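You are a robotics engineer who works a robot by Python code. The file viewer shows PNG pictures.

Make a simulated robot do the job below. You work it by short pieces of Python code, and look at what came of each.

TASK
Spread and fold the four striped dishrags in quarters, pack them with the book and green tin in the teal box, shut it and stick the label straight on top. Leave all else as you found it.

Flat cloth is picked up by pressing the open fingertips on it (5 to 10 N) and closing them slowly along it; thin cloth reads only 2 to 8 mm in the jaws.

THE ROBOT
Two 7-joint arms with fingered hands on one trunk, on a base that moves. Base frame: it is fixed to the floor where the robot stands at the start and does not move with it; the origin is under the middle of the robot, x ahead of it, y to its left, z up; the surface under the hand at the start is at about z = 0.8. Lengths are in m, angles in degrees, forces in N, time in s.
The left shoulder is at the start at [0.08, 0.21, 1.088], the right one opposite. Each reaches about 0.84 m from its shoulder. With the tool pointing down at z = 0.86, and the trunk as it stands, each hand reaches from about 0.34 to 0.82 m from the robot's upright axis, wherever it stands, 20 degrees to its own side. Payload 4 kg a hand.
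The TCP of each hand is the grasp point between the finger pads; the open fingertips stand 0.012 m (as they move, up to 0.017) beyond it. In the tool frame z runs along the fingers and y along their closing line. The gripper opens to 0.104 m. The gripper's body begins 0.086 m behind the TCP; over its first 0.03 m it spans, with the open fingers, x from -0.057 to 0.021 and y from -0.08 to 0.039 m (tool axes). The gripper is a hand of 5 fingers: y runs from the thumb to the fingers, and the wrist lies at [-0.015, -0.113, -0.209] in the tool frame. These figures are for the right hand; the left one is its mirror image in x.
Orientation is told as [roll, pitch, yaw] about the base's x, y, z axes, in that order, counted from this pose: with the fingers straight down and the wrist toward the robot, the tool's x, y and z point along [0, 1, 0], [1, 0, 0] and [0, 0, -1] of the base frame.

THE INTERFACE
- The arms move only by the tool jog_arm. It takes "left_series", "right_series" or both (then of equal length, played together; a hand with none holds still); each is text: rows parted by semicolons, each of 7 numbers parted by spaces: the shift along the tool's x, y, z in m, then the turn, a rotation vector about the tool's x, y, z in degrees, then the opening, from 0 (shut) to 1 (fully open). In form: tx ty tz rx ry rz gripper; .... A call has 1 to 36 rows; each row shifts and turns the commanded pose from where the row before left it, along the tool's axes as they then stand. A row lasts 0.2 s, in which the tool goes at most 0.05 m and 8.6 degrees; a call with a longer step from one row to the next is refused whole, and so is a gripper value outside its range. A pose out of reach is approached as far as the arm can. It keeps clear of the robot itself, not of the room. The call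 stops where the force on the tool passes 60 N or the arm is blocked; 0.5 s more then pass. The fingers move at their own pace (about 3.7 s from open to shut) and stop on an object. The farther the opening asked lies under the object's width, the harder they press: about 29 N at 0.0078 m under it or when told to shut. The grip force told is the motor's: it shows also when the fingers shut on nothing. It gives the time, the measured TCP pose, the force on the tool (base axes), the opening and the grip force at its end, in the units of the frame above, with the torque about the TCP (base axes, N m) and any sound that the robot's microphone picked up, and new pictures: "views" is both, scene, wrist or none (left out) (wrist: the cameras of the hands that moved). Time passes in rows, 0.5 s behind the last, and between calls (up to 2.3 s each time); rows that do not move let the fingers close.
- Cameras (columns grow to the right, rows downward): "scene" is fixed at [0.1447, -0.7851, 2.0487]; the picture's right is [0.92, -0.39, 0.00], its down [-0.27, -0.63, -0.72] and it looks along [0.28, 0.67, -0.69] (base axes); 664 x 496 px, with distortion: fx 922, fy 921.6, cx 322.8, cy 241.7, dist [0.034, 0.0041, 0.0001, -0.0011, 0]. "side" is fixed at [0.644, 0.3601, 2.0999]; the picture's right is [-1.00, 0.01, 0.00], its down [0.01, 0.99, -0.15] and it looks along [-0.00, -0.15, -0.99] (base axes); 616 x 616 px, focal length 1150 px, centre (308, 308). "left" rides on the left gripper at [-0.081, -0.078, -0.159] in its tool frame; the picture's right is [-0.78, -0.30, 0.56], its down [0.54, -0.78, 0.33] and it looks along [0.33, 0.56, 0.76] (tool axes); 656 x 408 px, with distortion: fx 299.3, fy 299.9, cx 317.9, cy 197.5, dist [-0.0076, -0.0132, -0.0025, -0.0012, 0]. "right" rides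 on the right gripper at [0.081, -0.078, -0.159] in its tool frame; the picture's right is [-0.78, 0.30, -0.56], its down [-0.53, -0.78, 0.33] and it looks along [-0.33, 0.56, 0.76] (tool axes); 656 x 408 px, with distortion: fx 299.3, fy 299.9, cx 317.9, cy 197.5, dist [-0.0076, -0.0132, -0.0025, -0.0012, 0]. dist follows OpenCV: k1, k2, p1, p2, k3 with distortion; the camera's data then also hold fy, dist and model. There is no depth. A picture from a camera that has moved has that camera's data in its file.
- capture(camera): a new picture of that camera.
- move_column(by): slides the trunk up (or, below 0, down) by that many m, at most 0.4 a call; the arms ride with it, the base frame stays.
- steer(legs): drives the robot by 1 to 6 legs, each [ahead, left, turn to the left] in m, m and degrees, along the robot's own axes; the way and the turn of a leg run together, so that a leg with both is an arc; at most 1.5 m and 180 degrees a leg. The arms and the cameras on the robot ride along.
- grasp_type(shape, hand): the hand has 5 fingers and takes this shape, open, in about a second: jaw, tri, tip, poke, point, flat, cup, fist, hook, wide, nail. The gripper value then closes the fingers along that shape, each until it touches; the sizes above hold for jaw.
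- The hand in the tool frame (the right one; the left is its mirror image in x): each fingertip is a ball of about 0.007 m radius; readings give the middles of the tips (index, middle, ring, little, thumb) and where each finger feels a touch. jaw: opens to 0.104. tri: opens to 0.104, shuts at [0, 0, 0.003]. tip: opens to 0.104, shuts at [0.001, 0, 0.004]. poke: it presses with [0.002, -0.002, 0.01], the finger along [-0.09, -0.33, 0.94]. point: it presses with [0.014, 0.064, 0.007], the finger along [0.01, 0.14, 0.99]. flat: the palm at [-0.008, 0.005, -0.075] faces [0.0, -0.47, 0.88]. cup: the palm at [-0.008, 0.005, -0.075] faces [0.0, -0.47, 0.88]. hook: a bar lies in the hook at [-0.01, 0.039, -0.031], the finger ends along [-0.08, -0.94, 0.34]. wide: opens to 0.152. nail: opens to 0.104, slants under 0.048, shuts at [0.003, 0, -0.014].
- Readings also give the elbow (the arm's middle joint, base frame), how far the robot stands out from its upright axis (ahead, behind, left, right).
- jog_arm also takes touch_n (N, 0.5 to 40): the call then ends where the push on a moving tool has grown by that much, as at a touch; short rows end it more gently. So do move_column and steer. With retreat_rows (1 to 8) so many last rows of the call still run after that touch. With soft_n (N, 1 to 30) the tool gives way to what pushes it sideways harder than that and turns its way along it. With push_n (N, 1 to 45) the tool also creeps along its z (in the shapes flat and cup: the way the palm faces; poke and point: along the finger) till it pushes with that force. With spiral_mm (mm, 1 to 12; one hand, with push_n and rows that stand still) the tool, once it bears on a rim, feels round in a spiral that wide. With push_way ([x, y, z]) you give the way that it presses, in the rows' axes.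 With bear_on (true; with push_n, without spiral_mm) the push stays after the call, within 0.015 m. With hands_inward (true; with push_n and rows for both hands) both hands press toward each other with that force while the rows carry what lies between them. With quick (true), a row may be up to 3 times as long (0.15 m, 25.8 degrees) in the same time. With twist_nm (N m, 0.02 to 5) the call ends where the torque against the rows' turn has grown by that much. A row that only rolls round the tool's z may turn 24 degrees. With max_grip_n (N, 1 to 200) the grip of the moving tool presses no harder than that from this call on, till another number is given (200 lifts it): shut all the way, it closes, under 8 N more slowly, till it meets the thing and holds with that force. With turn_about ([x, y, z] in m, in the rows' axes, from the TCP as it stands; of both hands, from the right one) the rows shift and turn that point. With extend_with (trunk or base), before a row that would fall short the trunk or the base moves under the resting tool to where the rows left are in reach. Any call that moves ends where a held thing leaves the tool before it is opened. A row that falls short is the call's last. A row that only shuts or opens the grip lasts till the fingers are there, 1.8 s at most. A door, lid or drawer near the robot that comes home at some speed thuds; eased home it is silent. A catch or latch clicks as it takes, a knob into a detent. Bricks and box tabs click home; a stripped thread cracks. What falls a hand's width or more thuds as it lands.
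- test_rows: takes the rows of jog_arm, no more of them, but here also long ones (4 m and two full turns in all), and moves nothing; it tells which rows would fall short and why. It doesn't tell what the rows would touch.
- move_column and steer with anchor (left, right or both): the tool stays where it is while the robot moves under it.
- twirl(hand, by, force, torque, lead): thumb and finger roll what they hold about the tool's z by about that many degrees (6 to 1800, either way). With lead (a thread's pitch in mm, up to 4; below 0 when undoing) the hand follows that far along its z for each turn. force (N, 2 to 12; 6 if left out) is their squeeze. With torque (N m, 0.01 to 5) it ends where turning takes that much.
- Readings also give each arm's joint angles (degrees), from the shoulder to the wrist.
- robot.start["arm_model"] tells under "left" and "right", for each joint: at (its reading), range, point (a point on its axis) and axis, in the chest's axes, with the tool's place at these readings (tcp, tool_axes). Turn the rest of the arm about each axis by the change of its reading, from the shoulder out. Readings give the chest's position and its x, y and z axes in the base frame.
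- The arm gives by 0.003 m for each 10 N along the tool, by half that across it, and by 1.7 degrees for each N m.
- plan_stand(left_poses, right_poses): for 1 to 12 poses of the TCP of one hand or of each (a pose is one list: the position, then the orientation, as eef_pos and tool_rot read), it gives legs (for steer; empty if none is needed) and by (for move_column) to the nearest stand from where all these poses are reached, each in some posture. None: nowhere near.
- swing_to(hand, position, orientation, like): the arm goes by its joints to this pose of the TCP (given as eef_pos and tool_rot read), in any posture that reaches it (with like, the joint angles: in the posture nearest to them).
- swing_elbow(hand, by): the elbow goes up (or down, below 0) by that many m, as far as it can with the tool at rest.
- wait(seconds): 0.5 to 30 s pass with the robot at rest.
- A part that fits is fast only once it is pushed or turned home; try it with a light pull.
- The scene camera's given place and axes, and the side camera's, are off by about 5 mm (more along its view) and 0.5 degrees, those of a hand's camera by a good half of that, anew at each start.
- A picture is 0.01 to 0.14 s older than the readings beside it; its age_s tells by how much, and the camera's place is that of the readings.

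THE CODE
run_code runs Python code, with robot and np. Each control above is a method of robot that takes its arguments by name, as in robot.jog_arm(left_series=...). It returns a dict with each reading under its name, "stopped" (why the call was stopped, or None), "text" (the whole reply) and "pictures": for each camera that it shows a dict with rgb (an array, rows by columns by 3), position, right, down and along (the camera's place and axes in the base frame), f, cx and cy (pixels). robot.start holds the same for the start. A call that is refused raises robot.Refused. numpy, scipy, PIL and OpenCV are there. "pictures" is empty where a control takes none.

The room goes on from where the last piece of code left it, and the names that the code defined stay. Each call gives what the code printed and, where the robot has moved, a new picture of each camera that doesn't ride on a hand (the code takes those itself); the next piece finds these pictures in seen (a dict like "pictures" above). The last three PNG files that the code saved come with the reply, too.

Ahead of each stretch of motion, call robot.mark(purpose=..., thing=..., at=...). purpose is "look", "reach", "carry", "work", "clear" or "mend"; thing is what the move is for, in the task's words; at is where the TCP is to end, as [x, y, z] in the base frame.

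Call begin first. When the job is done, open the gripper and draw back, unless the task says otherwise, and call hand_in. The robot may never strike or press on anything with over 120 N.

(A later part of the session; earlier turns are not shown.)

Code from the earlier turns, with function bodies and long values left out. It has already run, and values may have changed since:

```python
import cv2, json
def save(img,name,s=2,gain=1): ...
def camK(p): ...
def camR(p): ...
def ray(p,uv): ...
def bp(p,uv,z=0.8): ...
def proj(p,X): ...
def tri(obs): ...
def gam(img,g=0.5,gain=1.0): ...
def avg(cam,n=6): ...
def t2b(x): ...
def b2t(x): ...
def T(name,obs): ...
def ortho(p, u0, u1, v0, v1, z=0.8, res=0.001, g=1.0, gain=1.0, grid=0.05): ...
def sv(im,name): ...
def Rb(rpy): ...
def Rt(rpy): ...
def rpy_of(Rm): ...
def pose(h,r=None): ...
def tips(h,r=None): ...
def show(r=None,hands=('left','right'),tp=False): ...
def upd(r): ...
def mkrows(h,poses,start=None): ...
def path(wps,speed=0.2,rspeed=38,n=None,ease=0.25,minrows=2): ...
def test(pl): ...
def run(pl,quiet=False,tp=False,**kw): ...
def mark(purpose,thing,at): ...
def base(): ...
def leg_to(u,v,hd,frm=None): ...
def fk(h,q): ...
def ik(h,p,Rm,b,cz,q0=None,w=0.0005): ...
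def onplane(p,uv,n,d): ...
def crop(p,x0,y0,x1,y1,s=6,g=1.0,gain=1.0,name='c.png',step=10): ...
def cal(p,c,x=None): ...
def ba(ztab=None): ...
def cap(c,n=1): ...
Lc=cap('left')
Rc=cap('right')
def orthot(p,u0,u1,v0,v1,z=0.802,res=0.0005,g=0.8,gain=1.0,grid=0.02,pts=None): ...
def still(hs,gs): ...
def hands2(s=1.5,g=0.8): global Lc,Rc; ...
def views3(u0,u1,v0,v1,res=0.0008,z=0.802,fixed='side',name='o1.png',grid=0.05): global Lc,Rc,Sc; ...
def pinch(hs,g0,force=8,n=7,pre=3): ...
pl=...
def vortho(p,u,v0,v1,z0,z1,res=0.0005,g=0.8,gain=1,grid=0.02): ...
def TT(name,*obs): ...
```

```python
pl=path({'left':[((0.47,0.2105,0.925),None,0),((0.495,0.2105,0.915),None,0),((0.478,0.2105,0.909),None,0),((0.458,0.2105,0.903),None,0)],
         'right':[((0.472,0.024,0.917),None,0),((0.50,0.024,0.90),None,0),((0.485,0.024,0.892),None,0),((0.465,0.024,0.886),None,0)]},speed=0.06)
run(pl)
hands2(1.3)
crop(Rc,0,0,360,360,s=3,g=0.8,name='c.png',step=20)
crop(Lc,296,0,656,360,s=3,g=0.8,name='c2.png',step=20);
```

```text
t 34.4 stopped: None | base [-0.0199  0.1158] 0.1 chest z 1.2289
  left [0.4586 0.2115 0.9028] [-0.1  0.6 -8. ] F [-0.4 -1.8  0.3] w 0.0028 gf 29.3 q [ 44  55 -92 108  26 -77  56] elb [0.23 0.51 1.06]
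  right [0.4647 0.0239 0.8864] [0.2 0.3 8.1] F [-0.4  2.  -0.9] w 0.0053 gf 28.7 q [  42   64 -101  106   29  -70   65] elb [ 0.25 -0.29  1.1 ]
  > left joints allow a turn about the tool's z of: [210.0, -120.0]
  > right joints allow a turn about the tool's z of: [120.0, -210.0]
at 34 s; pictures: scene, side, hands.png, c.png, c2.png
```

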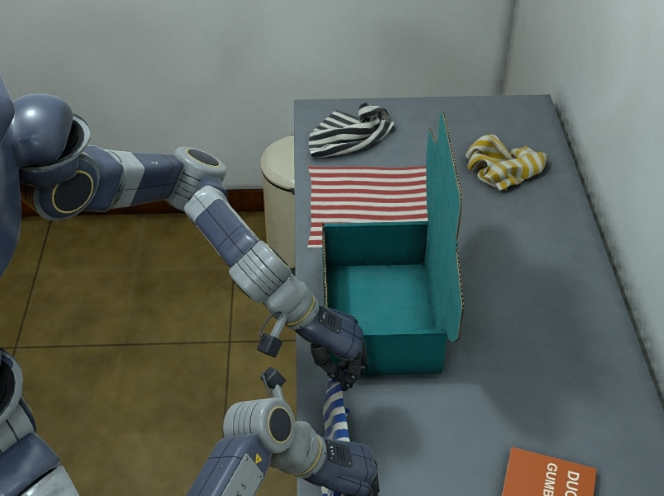

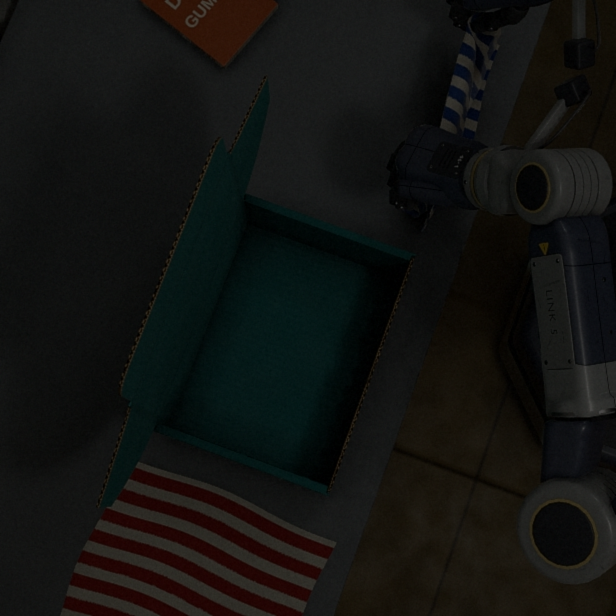

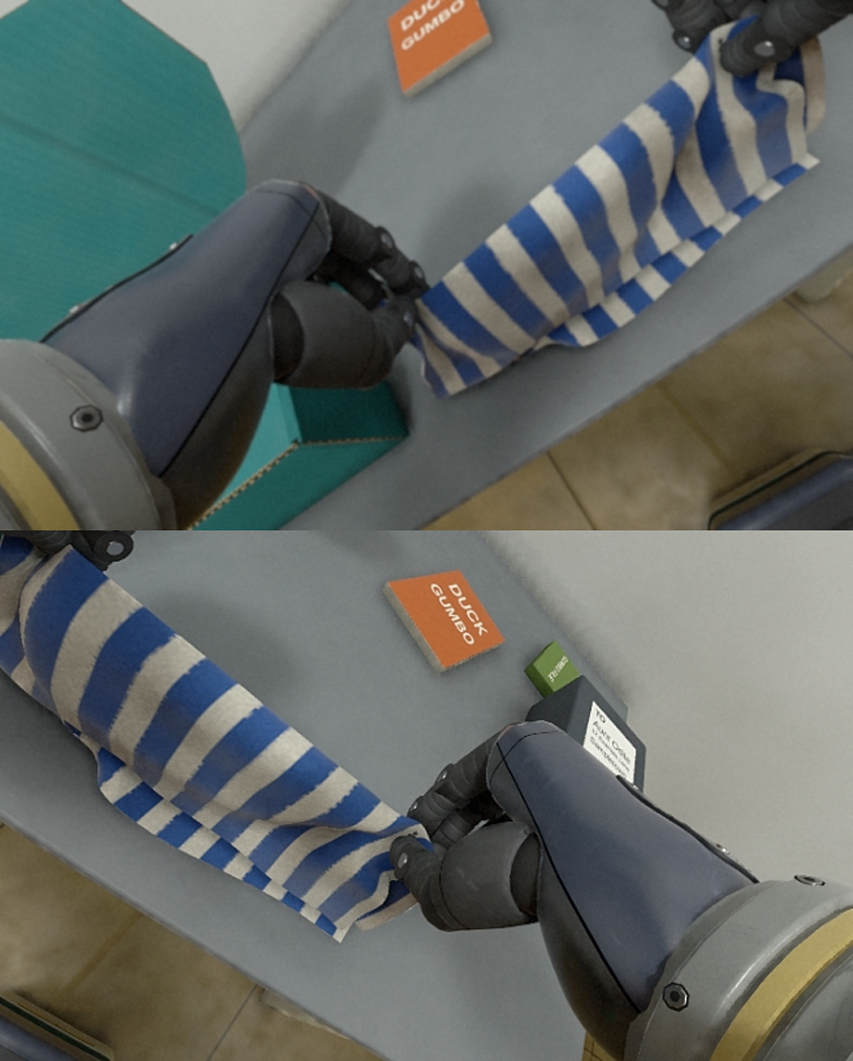

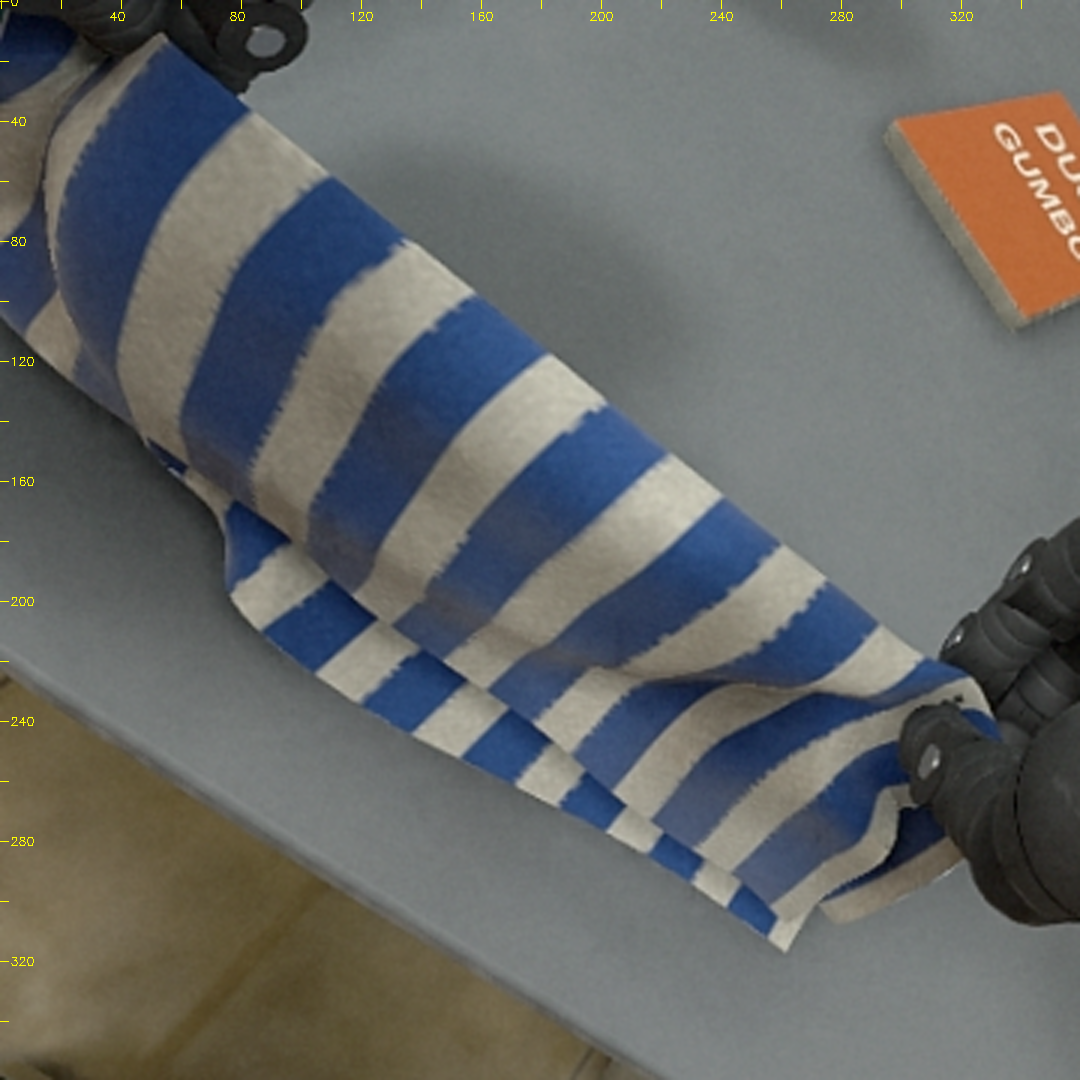

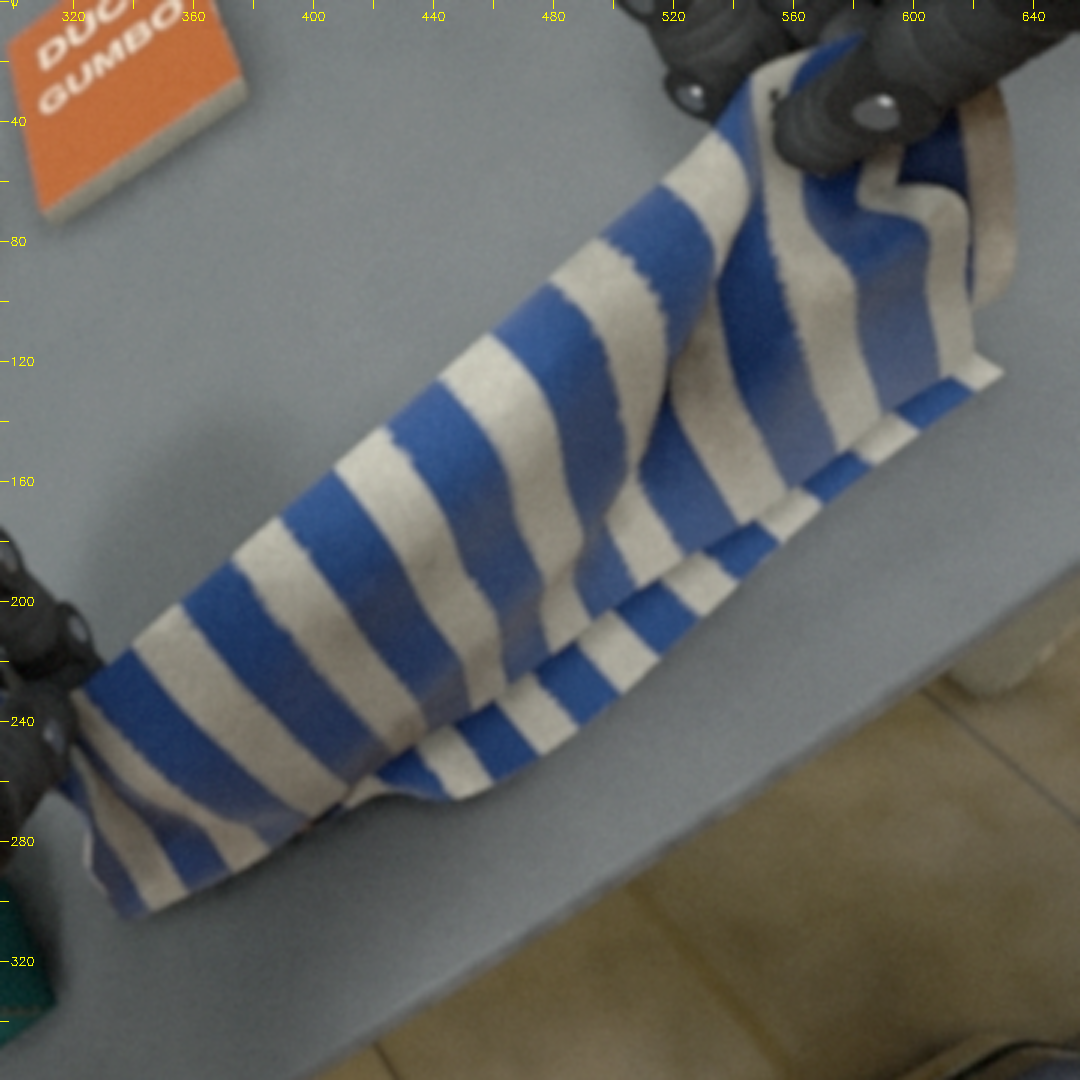

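```python
Sc=cap('side',4);SCc=cap('scene',3)
a=crop(Sc,390,0,540,240,s=4,g=0.6,gain=2.5,name=None); b=crop(SCc,290,336,410,496,s=6,g=0.7,name=None)
sv(np.hstack([a,b]),'c.png')
sv(np.hstack([orthot(Lc,0.38,0.56,-0.03,0.30,res=0.0005,g=0.6),orthot(Rc,0.38,0.56,-0.03,0.30,res=0.0005,g=0.6)]),'o1.png')
```

```text
at 34 s; pictures: c.png, o1.png
```

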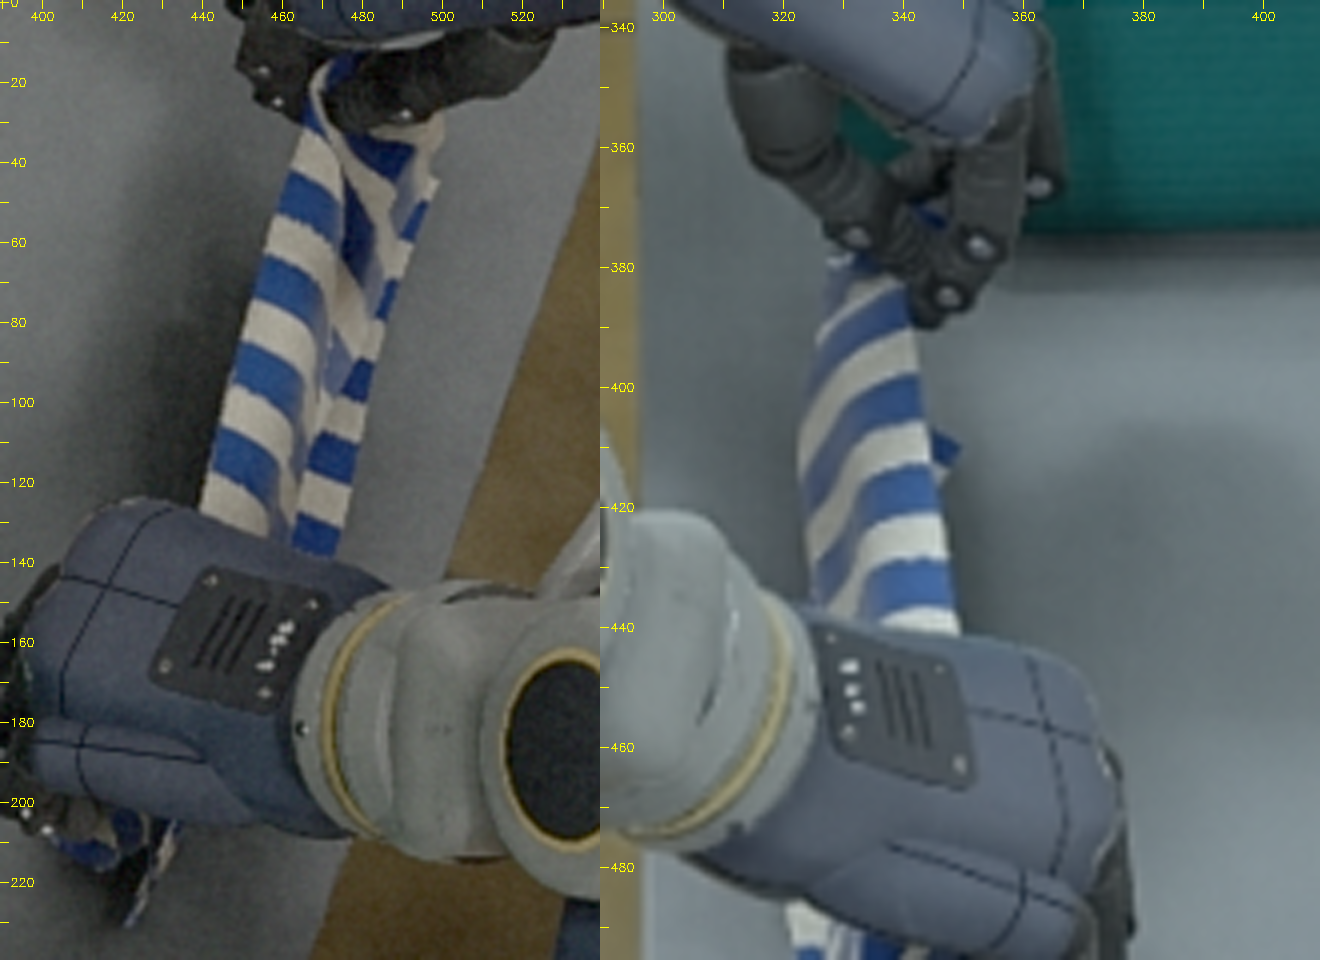

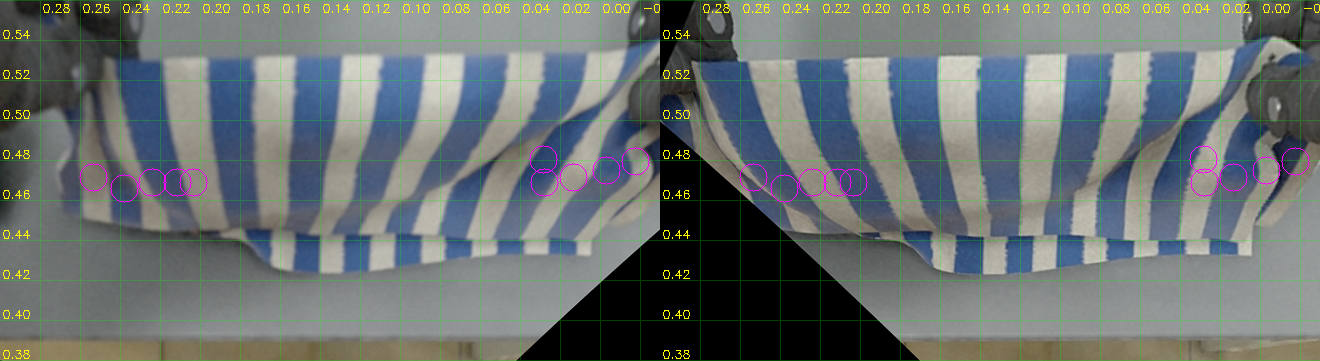

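```python
mark('mend','fold the blue striped dishrag in half',(0.50,0.21,0.915))
def two(seq,vl,vr,dr=(0,0,0),g=0,ol=None,orr=None):
    return {'left':[((u,vl,z),ol,g) for u,z in seq],'right':[((u+dr[0],vr+dr[1],z+dr[2]),orr,g) for u,z in seq]}
pl=path(two([(0.445,0.95),(0.40,0.968),(0.378,0.945),(0.41,0.926),(0.47,0.921),(0.51,0.917)],0.2105,0.024,dr=(0.005,0,-0.014)),speed=0.11)
test(pl)
run(pl)
hands2(1.0)
sv(np.hstack([orthot(Lc,0.38,0.60,-0.03,0.30,res=0.0005,g=0.6),orthot(Rc,0.38,0.60,-0.03,0.30,res=0.0005,g=0.6)]),'o1.png')
```

```text
TEST 17 rows: every row is in reach
left fingertips at the last pose, as now bent (base frame): [[0.558, 0.0, 0.912], [0.565, 0.019, 0.913], [0.568, 0.033, 0.916], [0.579, 0.046, 0.928], [0.561, 0.008, 0.92]]
right fingertips at the last pose, as now bent (base frame): [[0.504, -0.168, 0.897], [0.491, -0.178, 0.9], [0.488, -0.195, 0.901], [0.486, -0.21, 0.913], [0.493, -0.163, 0.903]]
t 38.3 stopped: None | base [-0.0199  0.1158] 0.1 chest z 1.2292
  left [0.5087 0.2107 0.9162] [ 0.   0.7 -8. ] F [-0.6 -1.6  1.9] w 0.0028 gf 28.5 q [ 38  60 -86  99  33 -74  52] elb [0.26 0.5  1.08]
  right [0.5149 0.0233 0.9022] [0.1 0.4 8.1] F [-0.8  2.3 -0.7] w 0.0053 gf 28.9 q [ 37  69 -96  96  37 -66  60] elb [ 0.27 -0.28  1.12]
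  > left joints allow a turn about the tool's z of: [190.0, -140.0]
  > right joints allow a turn about the tool's z of: [150.0, -180.0]
at 38 s; pictures: scene, side, hands.png, o1.png
```

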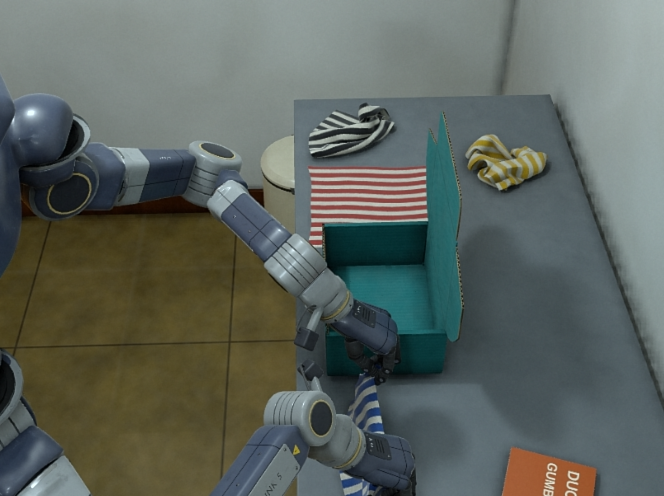

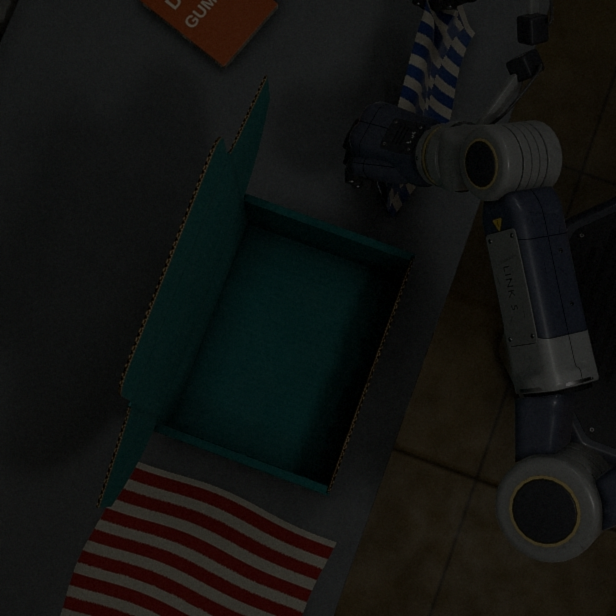

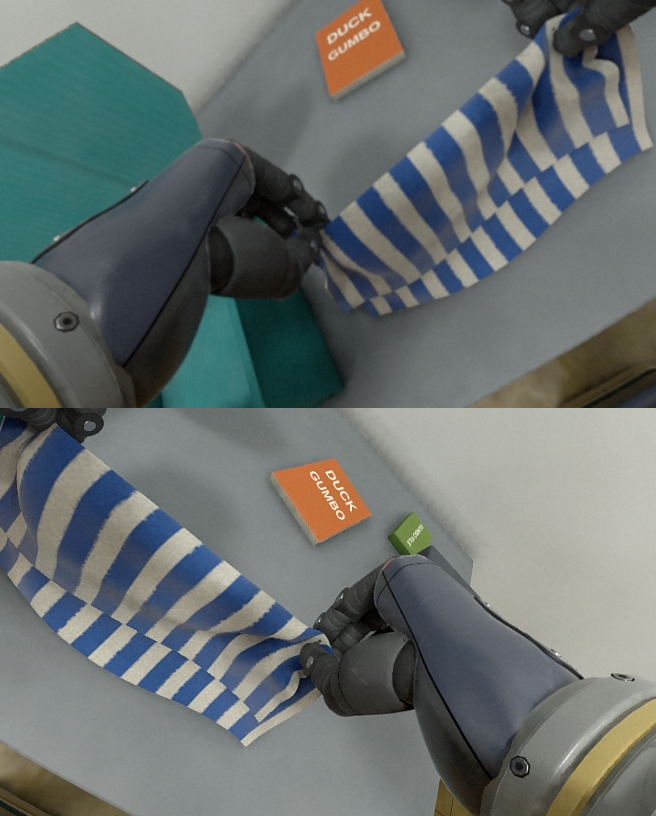

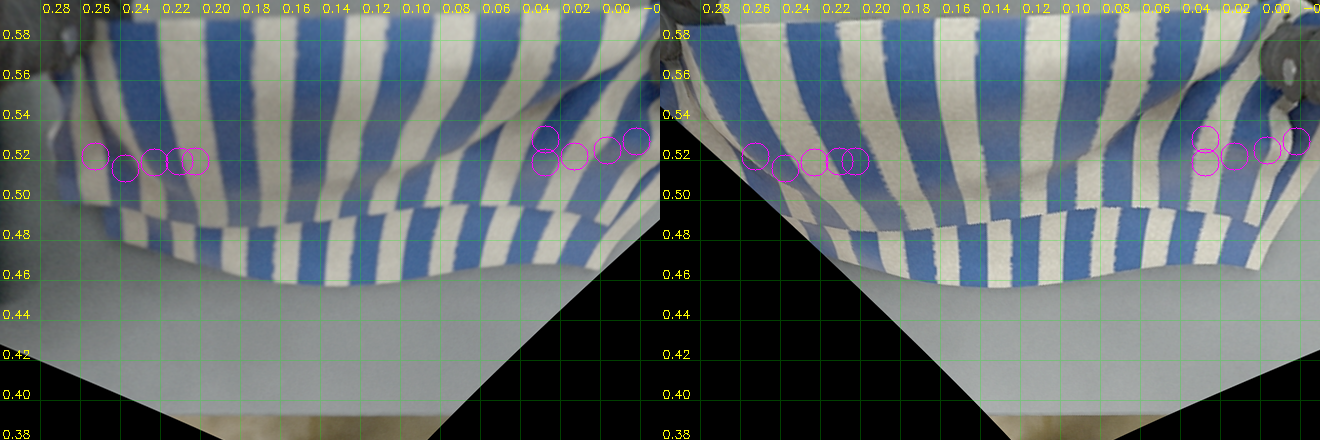

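```python
mark('work','fold the blue striped dishrag in half',(0.548,0.21,0.82))
pl=path({'left':[((u,0.2105,z),None,0) for u,z in [(0.488,0.914),(0.474,0.903),(0.487,0.889),(0.515,0.868),(0.538,0.842),(0.548,0.821)]],
         'right':[((u,0.024,z),None,0) for u,z in [(0.494,0.899),(0.478,0.886),(0.490,0.874),(0.515,0.857),(0.536,0.838),(0.545,0.820)]]},speed=0.06)
run(pl)
hands2(1.0)
views3(0.38,0.66,-0.04,0.30,res=0.0007)
```

```text
t 42.3 stopped: None | base [-0.0199  0.1158] 0.1 chest z 1.2289
  left [0.5496 0.2103 0.8213] [ 0.1  0.6 -8. ] F [-0.7  0.1  0. ] w 0.0028 gf 28.8 q [ 34  54 -91  80  27 -58  50] elb [0.25 0.48 1.05]
  right [0.5456 0.0232 0.8195] [0.  0.4 8.1] F [-0.8  1.1  0.2] w 0.0053 gf 28.6 q [  33   62 -100   81   31  -54   60] elb [ 0.27 -0.25  1.09]
  > left joints allow a turn about the tool's z of: [110.0, -120.0]
  > right joints allow a turn about the tool's z of: [120.0, -30.0]
at 42 s; pictures: scene, side, hands.png, o1.png
```

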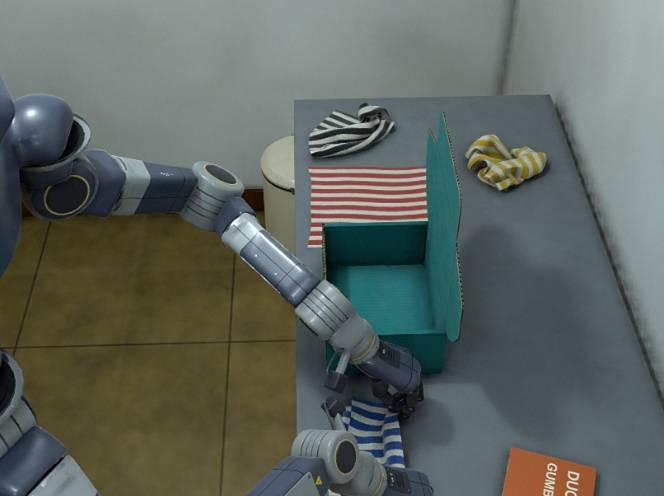

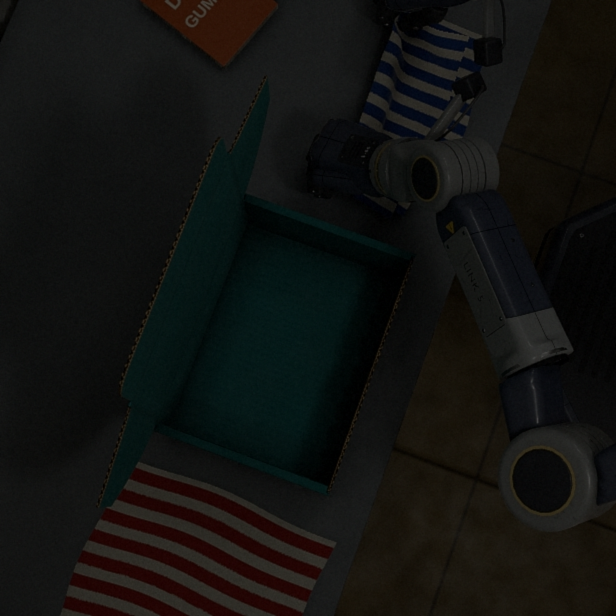

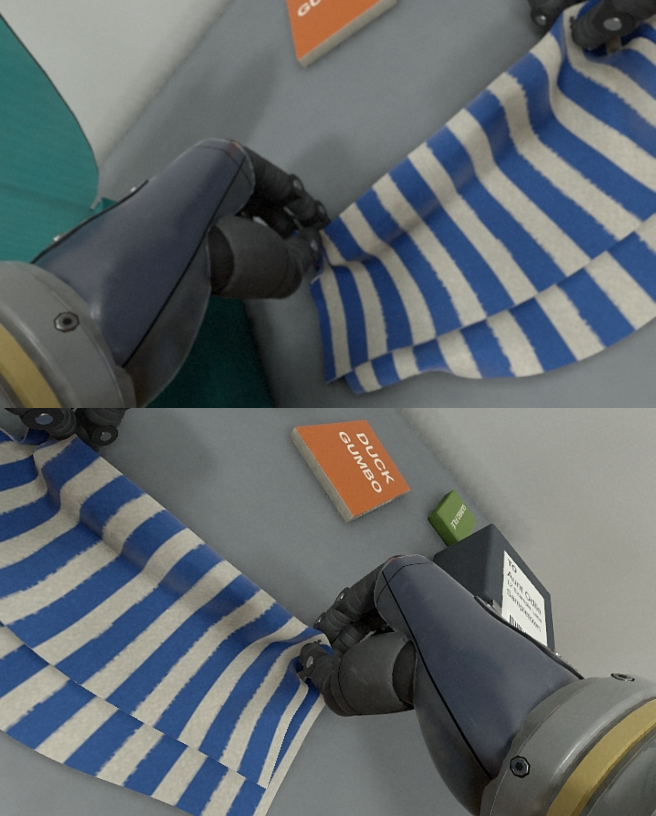

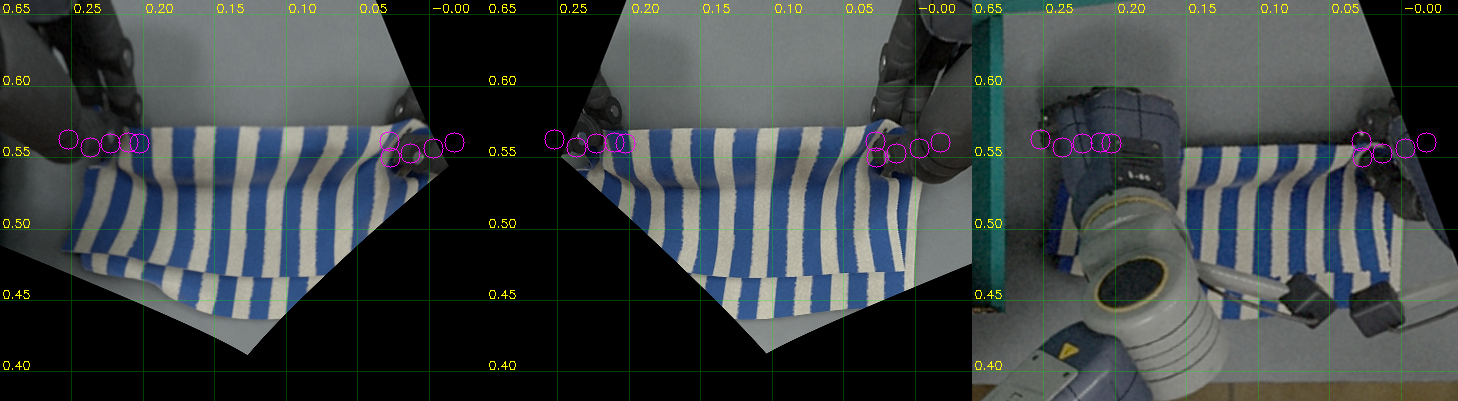

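```python
mark('clear','blue striped dishrag',(0.54,0.21,0.85))
pl={}
for h,du in (('left',-0.002),('right',-0.004)):
    p,Rm=pose(h); p=p.copy(); p[2]=0.816
    pl[h]=[(p,Rm,0)]+[(p+np.array([du*s,0,0]),Rm,0.04+0.38*s) for s in np.linspace(0,1,8)[1:]]
    pl[h]+=[pl[h][-1]]*3
r=run(pl,tp=True,push_n=1.5)
hands2(1.0)
views3(0.38,0.66,-0.04,0.30,res=0.0007)
```

```text
t 47.2 stopped: None | base [-0.0199  0.1158] 0.1 chest z 1.2289
  left [0.5472 0.2109 0.8151] [ 0.   0.6 -8. ] F [-0.5  1.5  1.4] w 0.0434 gf 0.1 q [ 34  53 -91  80  26 -57  50] elb [0.25 0.48 1.05]
    tips [[0.5738, 0.2003, 0.8108], [0.5776, 0.2178, 0.8119], [0.5792, 0.2346, 0.8142], [0.585, 0.2475, 0.8269], [0.5176, 0.2151, 0.8126]]
  right [0.5409 0.0233 0.8135] [-0.   0.5  8. ] F [ 0.7 -1.2  3.4] w 0.0431 gf 0.1 q [  33   61 -100   81   30  -54   60] elb [ 0.27 -0.25  1.08]
    tips [[0.5684, 0.0333, 0.8094], [0.571, 0.0166, 0.8091], [0.5731, 0.0001, 0.8132], [0.578, -0.0148, 0.8252], [0.5106, 0.0194, 0.8098]]
  > left_mean force: [0.09, 1.57, 1.29]
  > right_mean force: [0.54, -1.64, 1.63]
  > left joints allow a turn about the tool's z of: [110.0, -120.0]
  > right joints allow a turn about the tool's z of: [120.0, -30.0]
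  off goal right [-0.0008  0.0001 -0.0025]
at 47 s; pictures: scene, side, hands.png, o1.png
```

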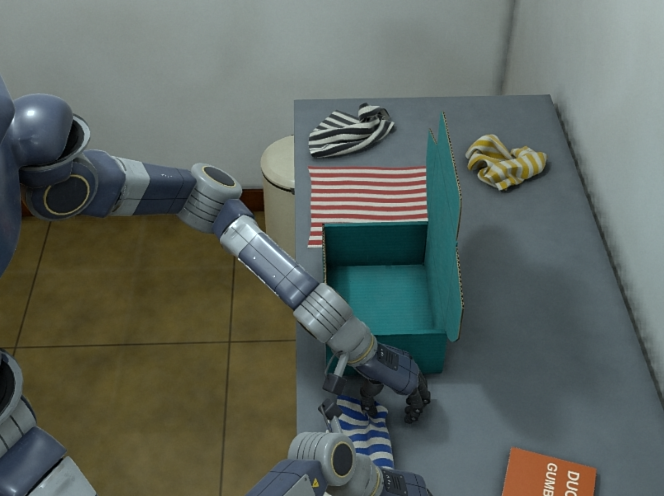

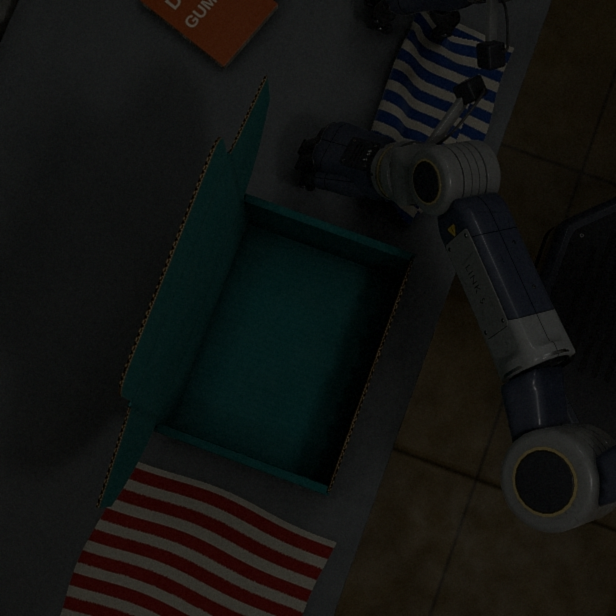

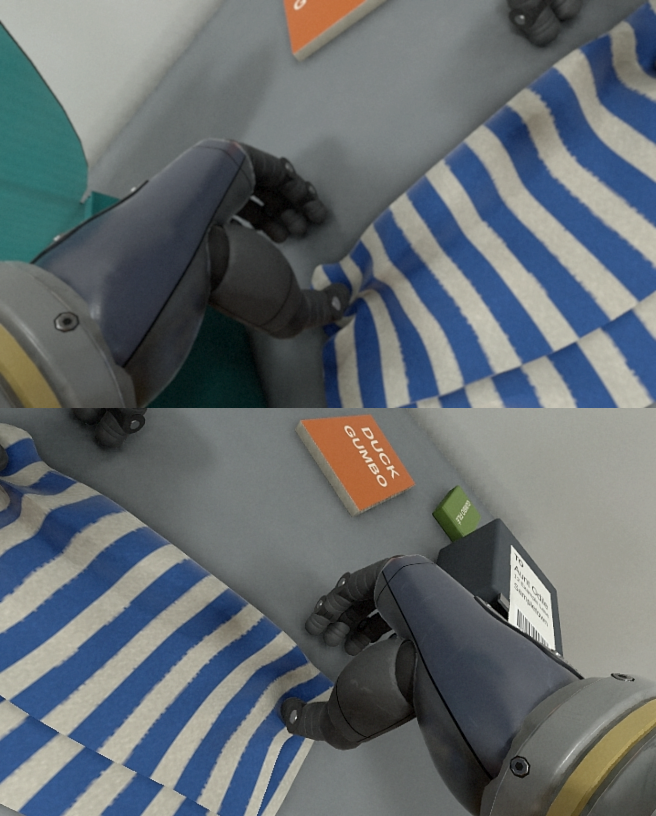

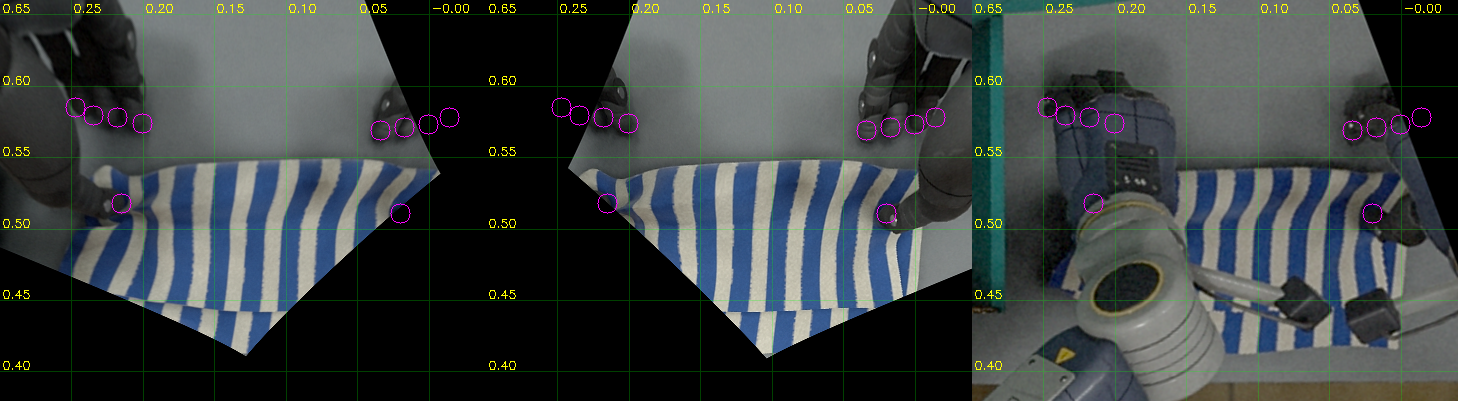

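```python
pl=path({'left':[((0.547,0.211,0.85),None,0.42),((0.51,0.225,0.94),None,0.42),((0.46,0.29,0.99),(0,0,-10),0.38),((0.44,0.32,0.995),(0,0,-10),0.34)],
         'right':[((0.541,0.023,0.85),(0,0,9),0.42),((0.525,0.03,0.885),(0,0,30),0.42),((0.50,0.075,0.89),(0,0,68),0.38),((0.485,0.12,0.87),(0,0,90),0.34)]},speed=0.15)
test(pl)
mark('reach','blue striped dishrag',(0.485,0.12,0.815))
run(pl,tp=True)
hands2(1.0)
views3(0.38,0.62,-0.04,0.30,res=0.0007,z=0.804)
```

```text
TEST 17 rows: every row is in reach
left fingertips at the last pose, as now bent (base frame): [[0.546, 0.118, 0.99], [0.556, 0.133, 0.991], [0.565, 0.148, 0.993], [0.575, 0.158, 1.006], [0.501, 0.154, 0.991]]
right fingertips at the last pose, as now bent (base frame): [[0.5, -0.035, 0.864], [0.516, -0.041, 0.864], [0.532, -0.048, 0.868], [0.546, -0.051, 0.88], [0.484, -0.093, 0.864]]
t 51.2 stopped: None | base [-0.0199  0.1158] 0.1 chest z 1.2292
  left [0.44   0.3208 0.9944] [ -0.    0.1 -10.2] F [-1.5  0.9  1.5] w 0.0364 gf 0.0 q [ 65  66 -81 119  49 -79  37] elb [0.16 0.58 1.1 ]
    tips [[0.4634, 0.3107, 0.9903], [0.4664, 0.3273, 0.9906], [0.4697, 0.3434, 0.9937], [0.4749, 0.3586, 1.0067], [0.4142, 0.3249, 0.9918]]
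  right [0.4854 0.1204 0.8686] [-0.   0.2 89.9] F [ 0.6 -1.6 -0.2] w 0.0358 gf 0.1 q [ 23  69 -93  69 101 -55 -54] elb [ 0.31 -0.23  1.12]
    tips [[0.4801, 0.1455, 0.8646], [0.4971, 0.1448, 0.8647], [0.5129, 0.1452, 0.8685], [0.5287, 0.1484, 0.8806], [0.4857, 0.0941, 0.8651]]
  > left joints allow a turn about the tool's z of: [210.0, -130.0]
  > right joints allow a turn about the tool's z of: [220.0, -80.0]
at 51 s; pictures: scene, side, hands.png, o1.png
```

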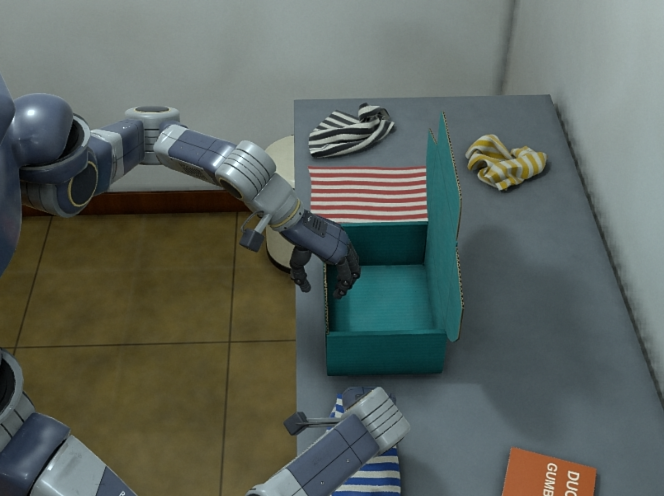

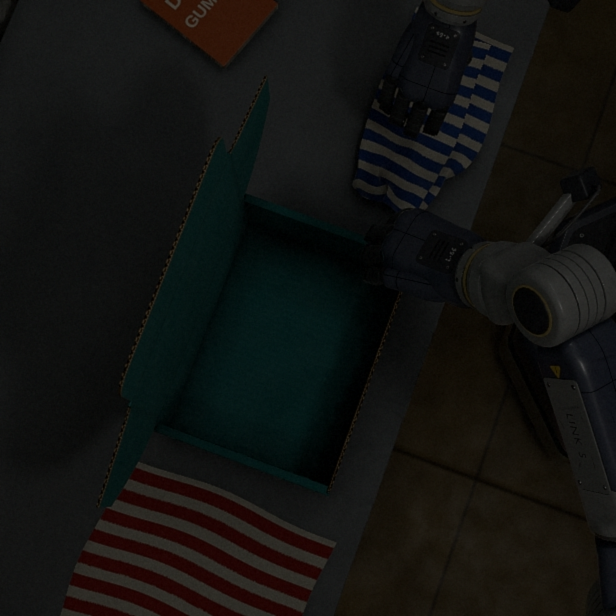

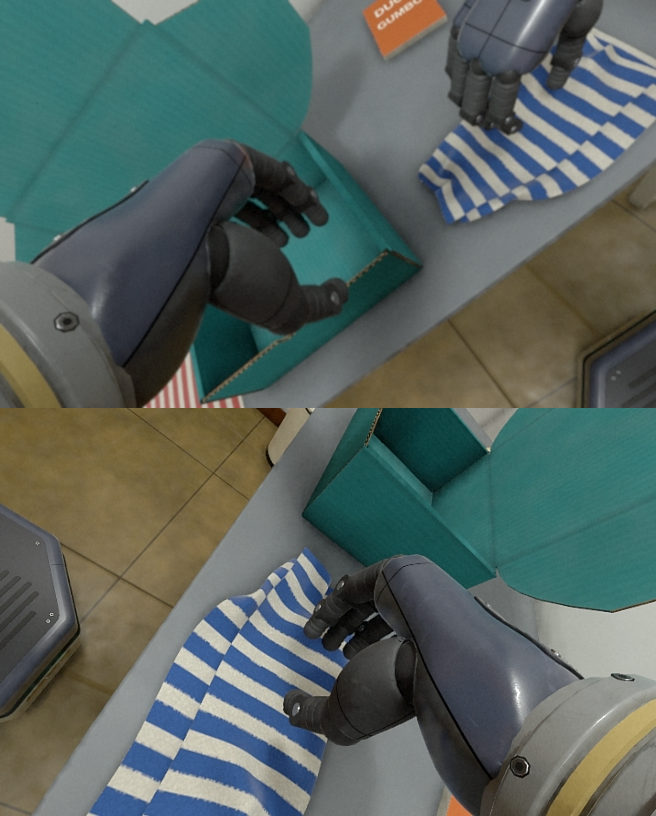

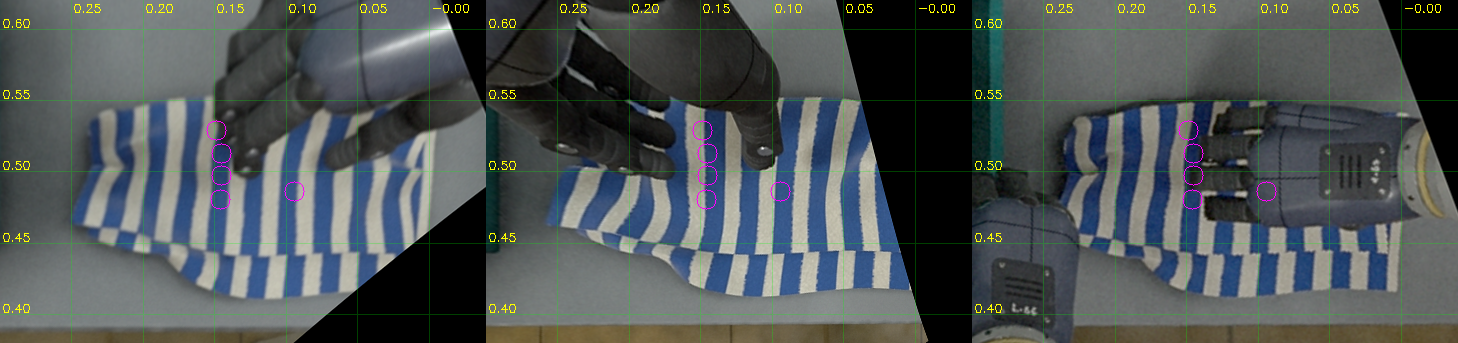

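```python
Lc=cap('left',4)
a=crop(Lc,405,110,555,235,s=6,g=0.7,name=None); b=crop(Sc,340,110,490,235,s=6,g=0.6,gain=2.5,name=None)
sv(np.hstack([a,b]),'c.png')
crop(Rc,80,120,380,408,s=3,g=0.7,name='c2.png');
```

```text
at 51 s; pictures: c.png, c2.png
```

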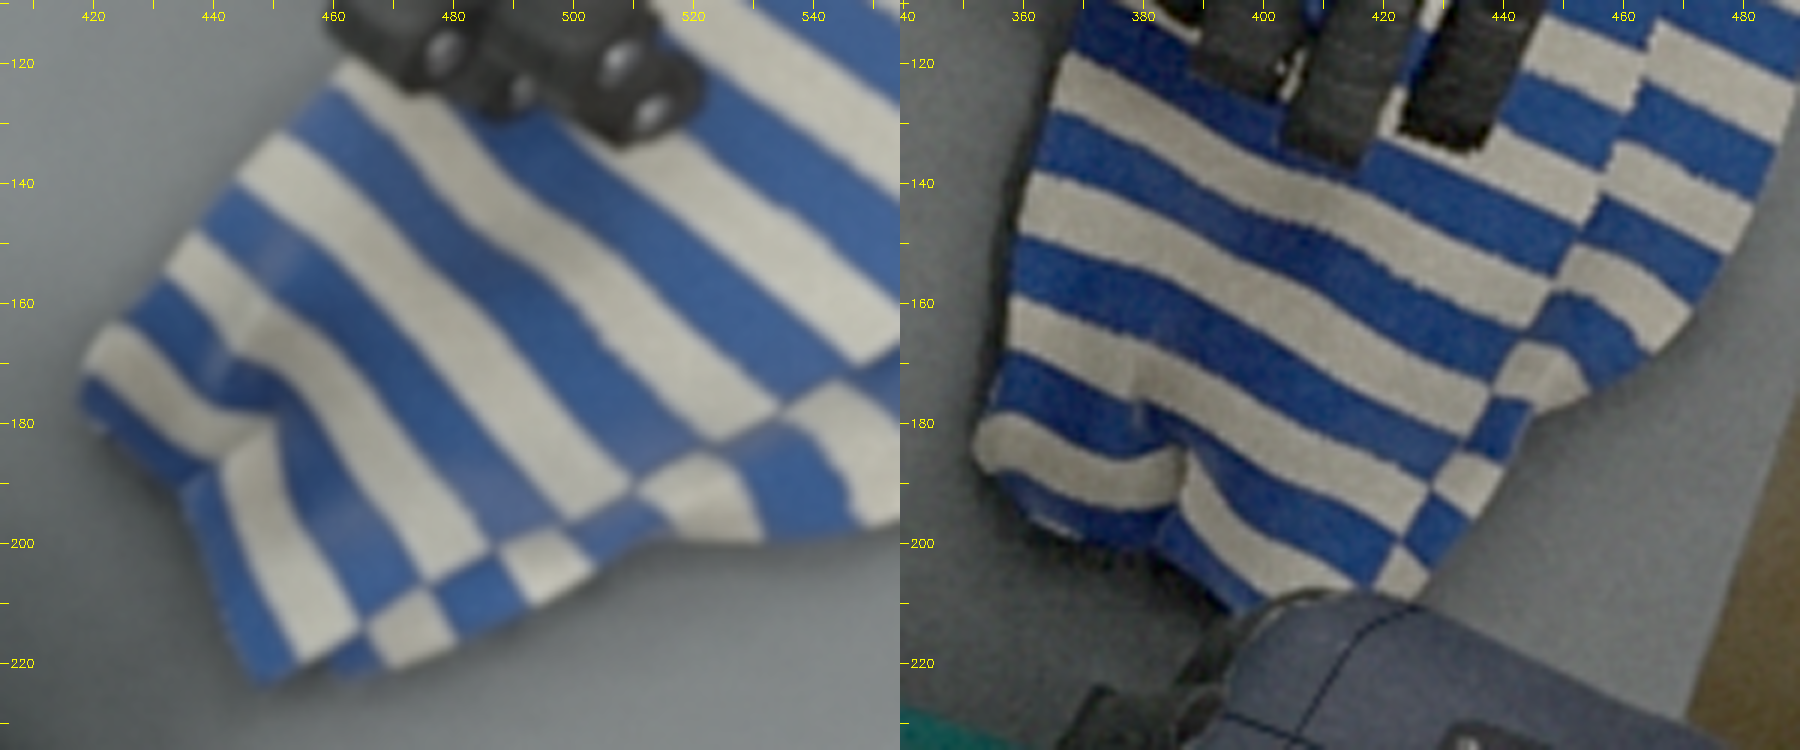

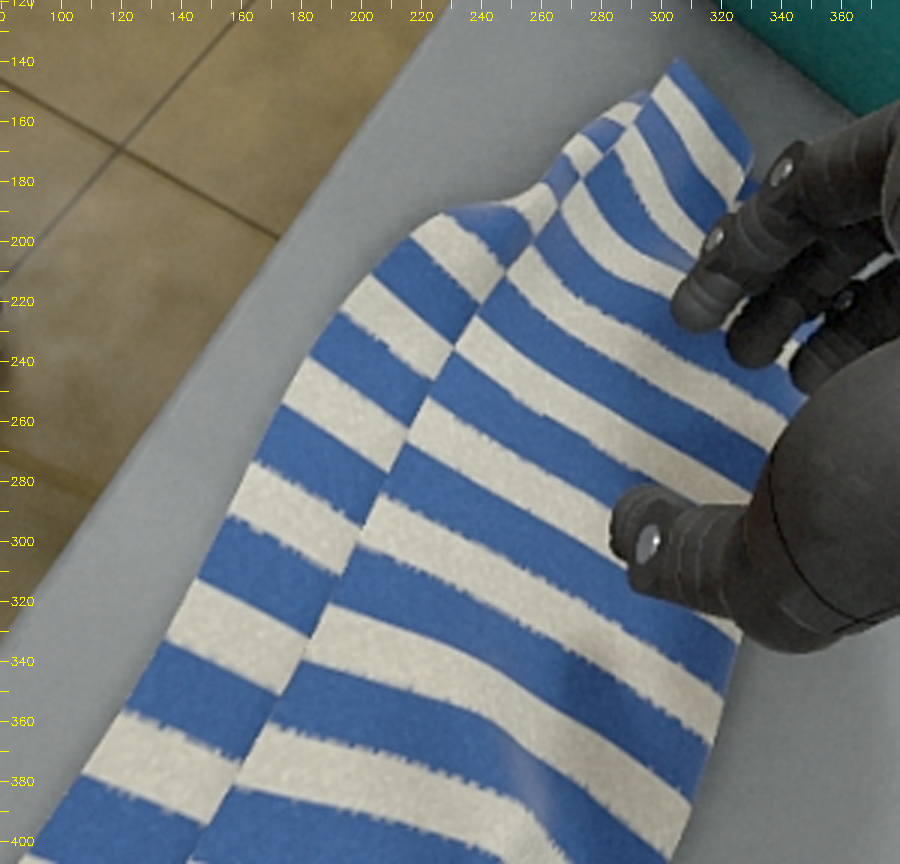

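```python
pl=path({'right':[((0.486,0.121,0.8155),(0,0,90),0.34)]},speed=0.07)
run(pl)
pinch(('right',),0.34,force=8,n=6)
hands2(1.3)
views3(0.38,0.62,-0.04,0.30,res=0.0007,z=0.804)
```

```text
t 52.7 stopped: None | base [-0.0199  0.1158] 0.1 chest z 1.2295
  right [0.4858 0.1209 0.8154] [ 0.1 -0.1 90.2] F [ 0.4 -0.2  1.7] w 0.0356 gf 0.1 q [ 21  64 -94  62 101 -52 -61] elb [ 0.3  -0.21  1.1 ]
  > right joints allow a turn about the tool's z of: [20.0, -60.0]
t 56.8 stopped: None | base [-0.0199  0.1158] 0.1 chest z 1.2296
  right [0.4854 0.1215 0.8118] [ 0.  -0.4 90.2] F [-1.1 -0.8 10.1] w 0.0095 gf 29.3 q [ 21  63 -94  62 101 -52 -62] elb [ 0.3  -0.21  1.09]
    tips [[0.4811, 0.1321, 0.8089], [0.4975, 0.1339, 0.8087], [0.5131, 0.1285, 0.8114], [0.528, 0.1319, 0.8234], [0.4843, 0.1198, 0.8129]]
  > left_mean force: [-0.9, 1.58, 1.62]
  > right_mean force: [0.26, -0.21, 6.85]
  > right joints allow a turn about the tool's z of: [20.0, -60.0]
at 57 s; pictures: scene, side, hands.png, o1.png
```

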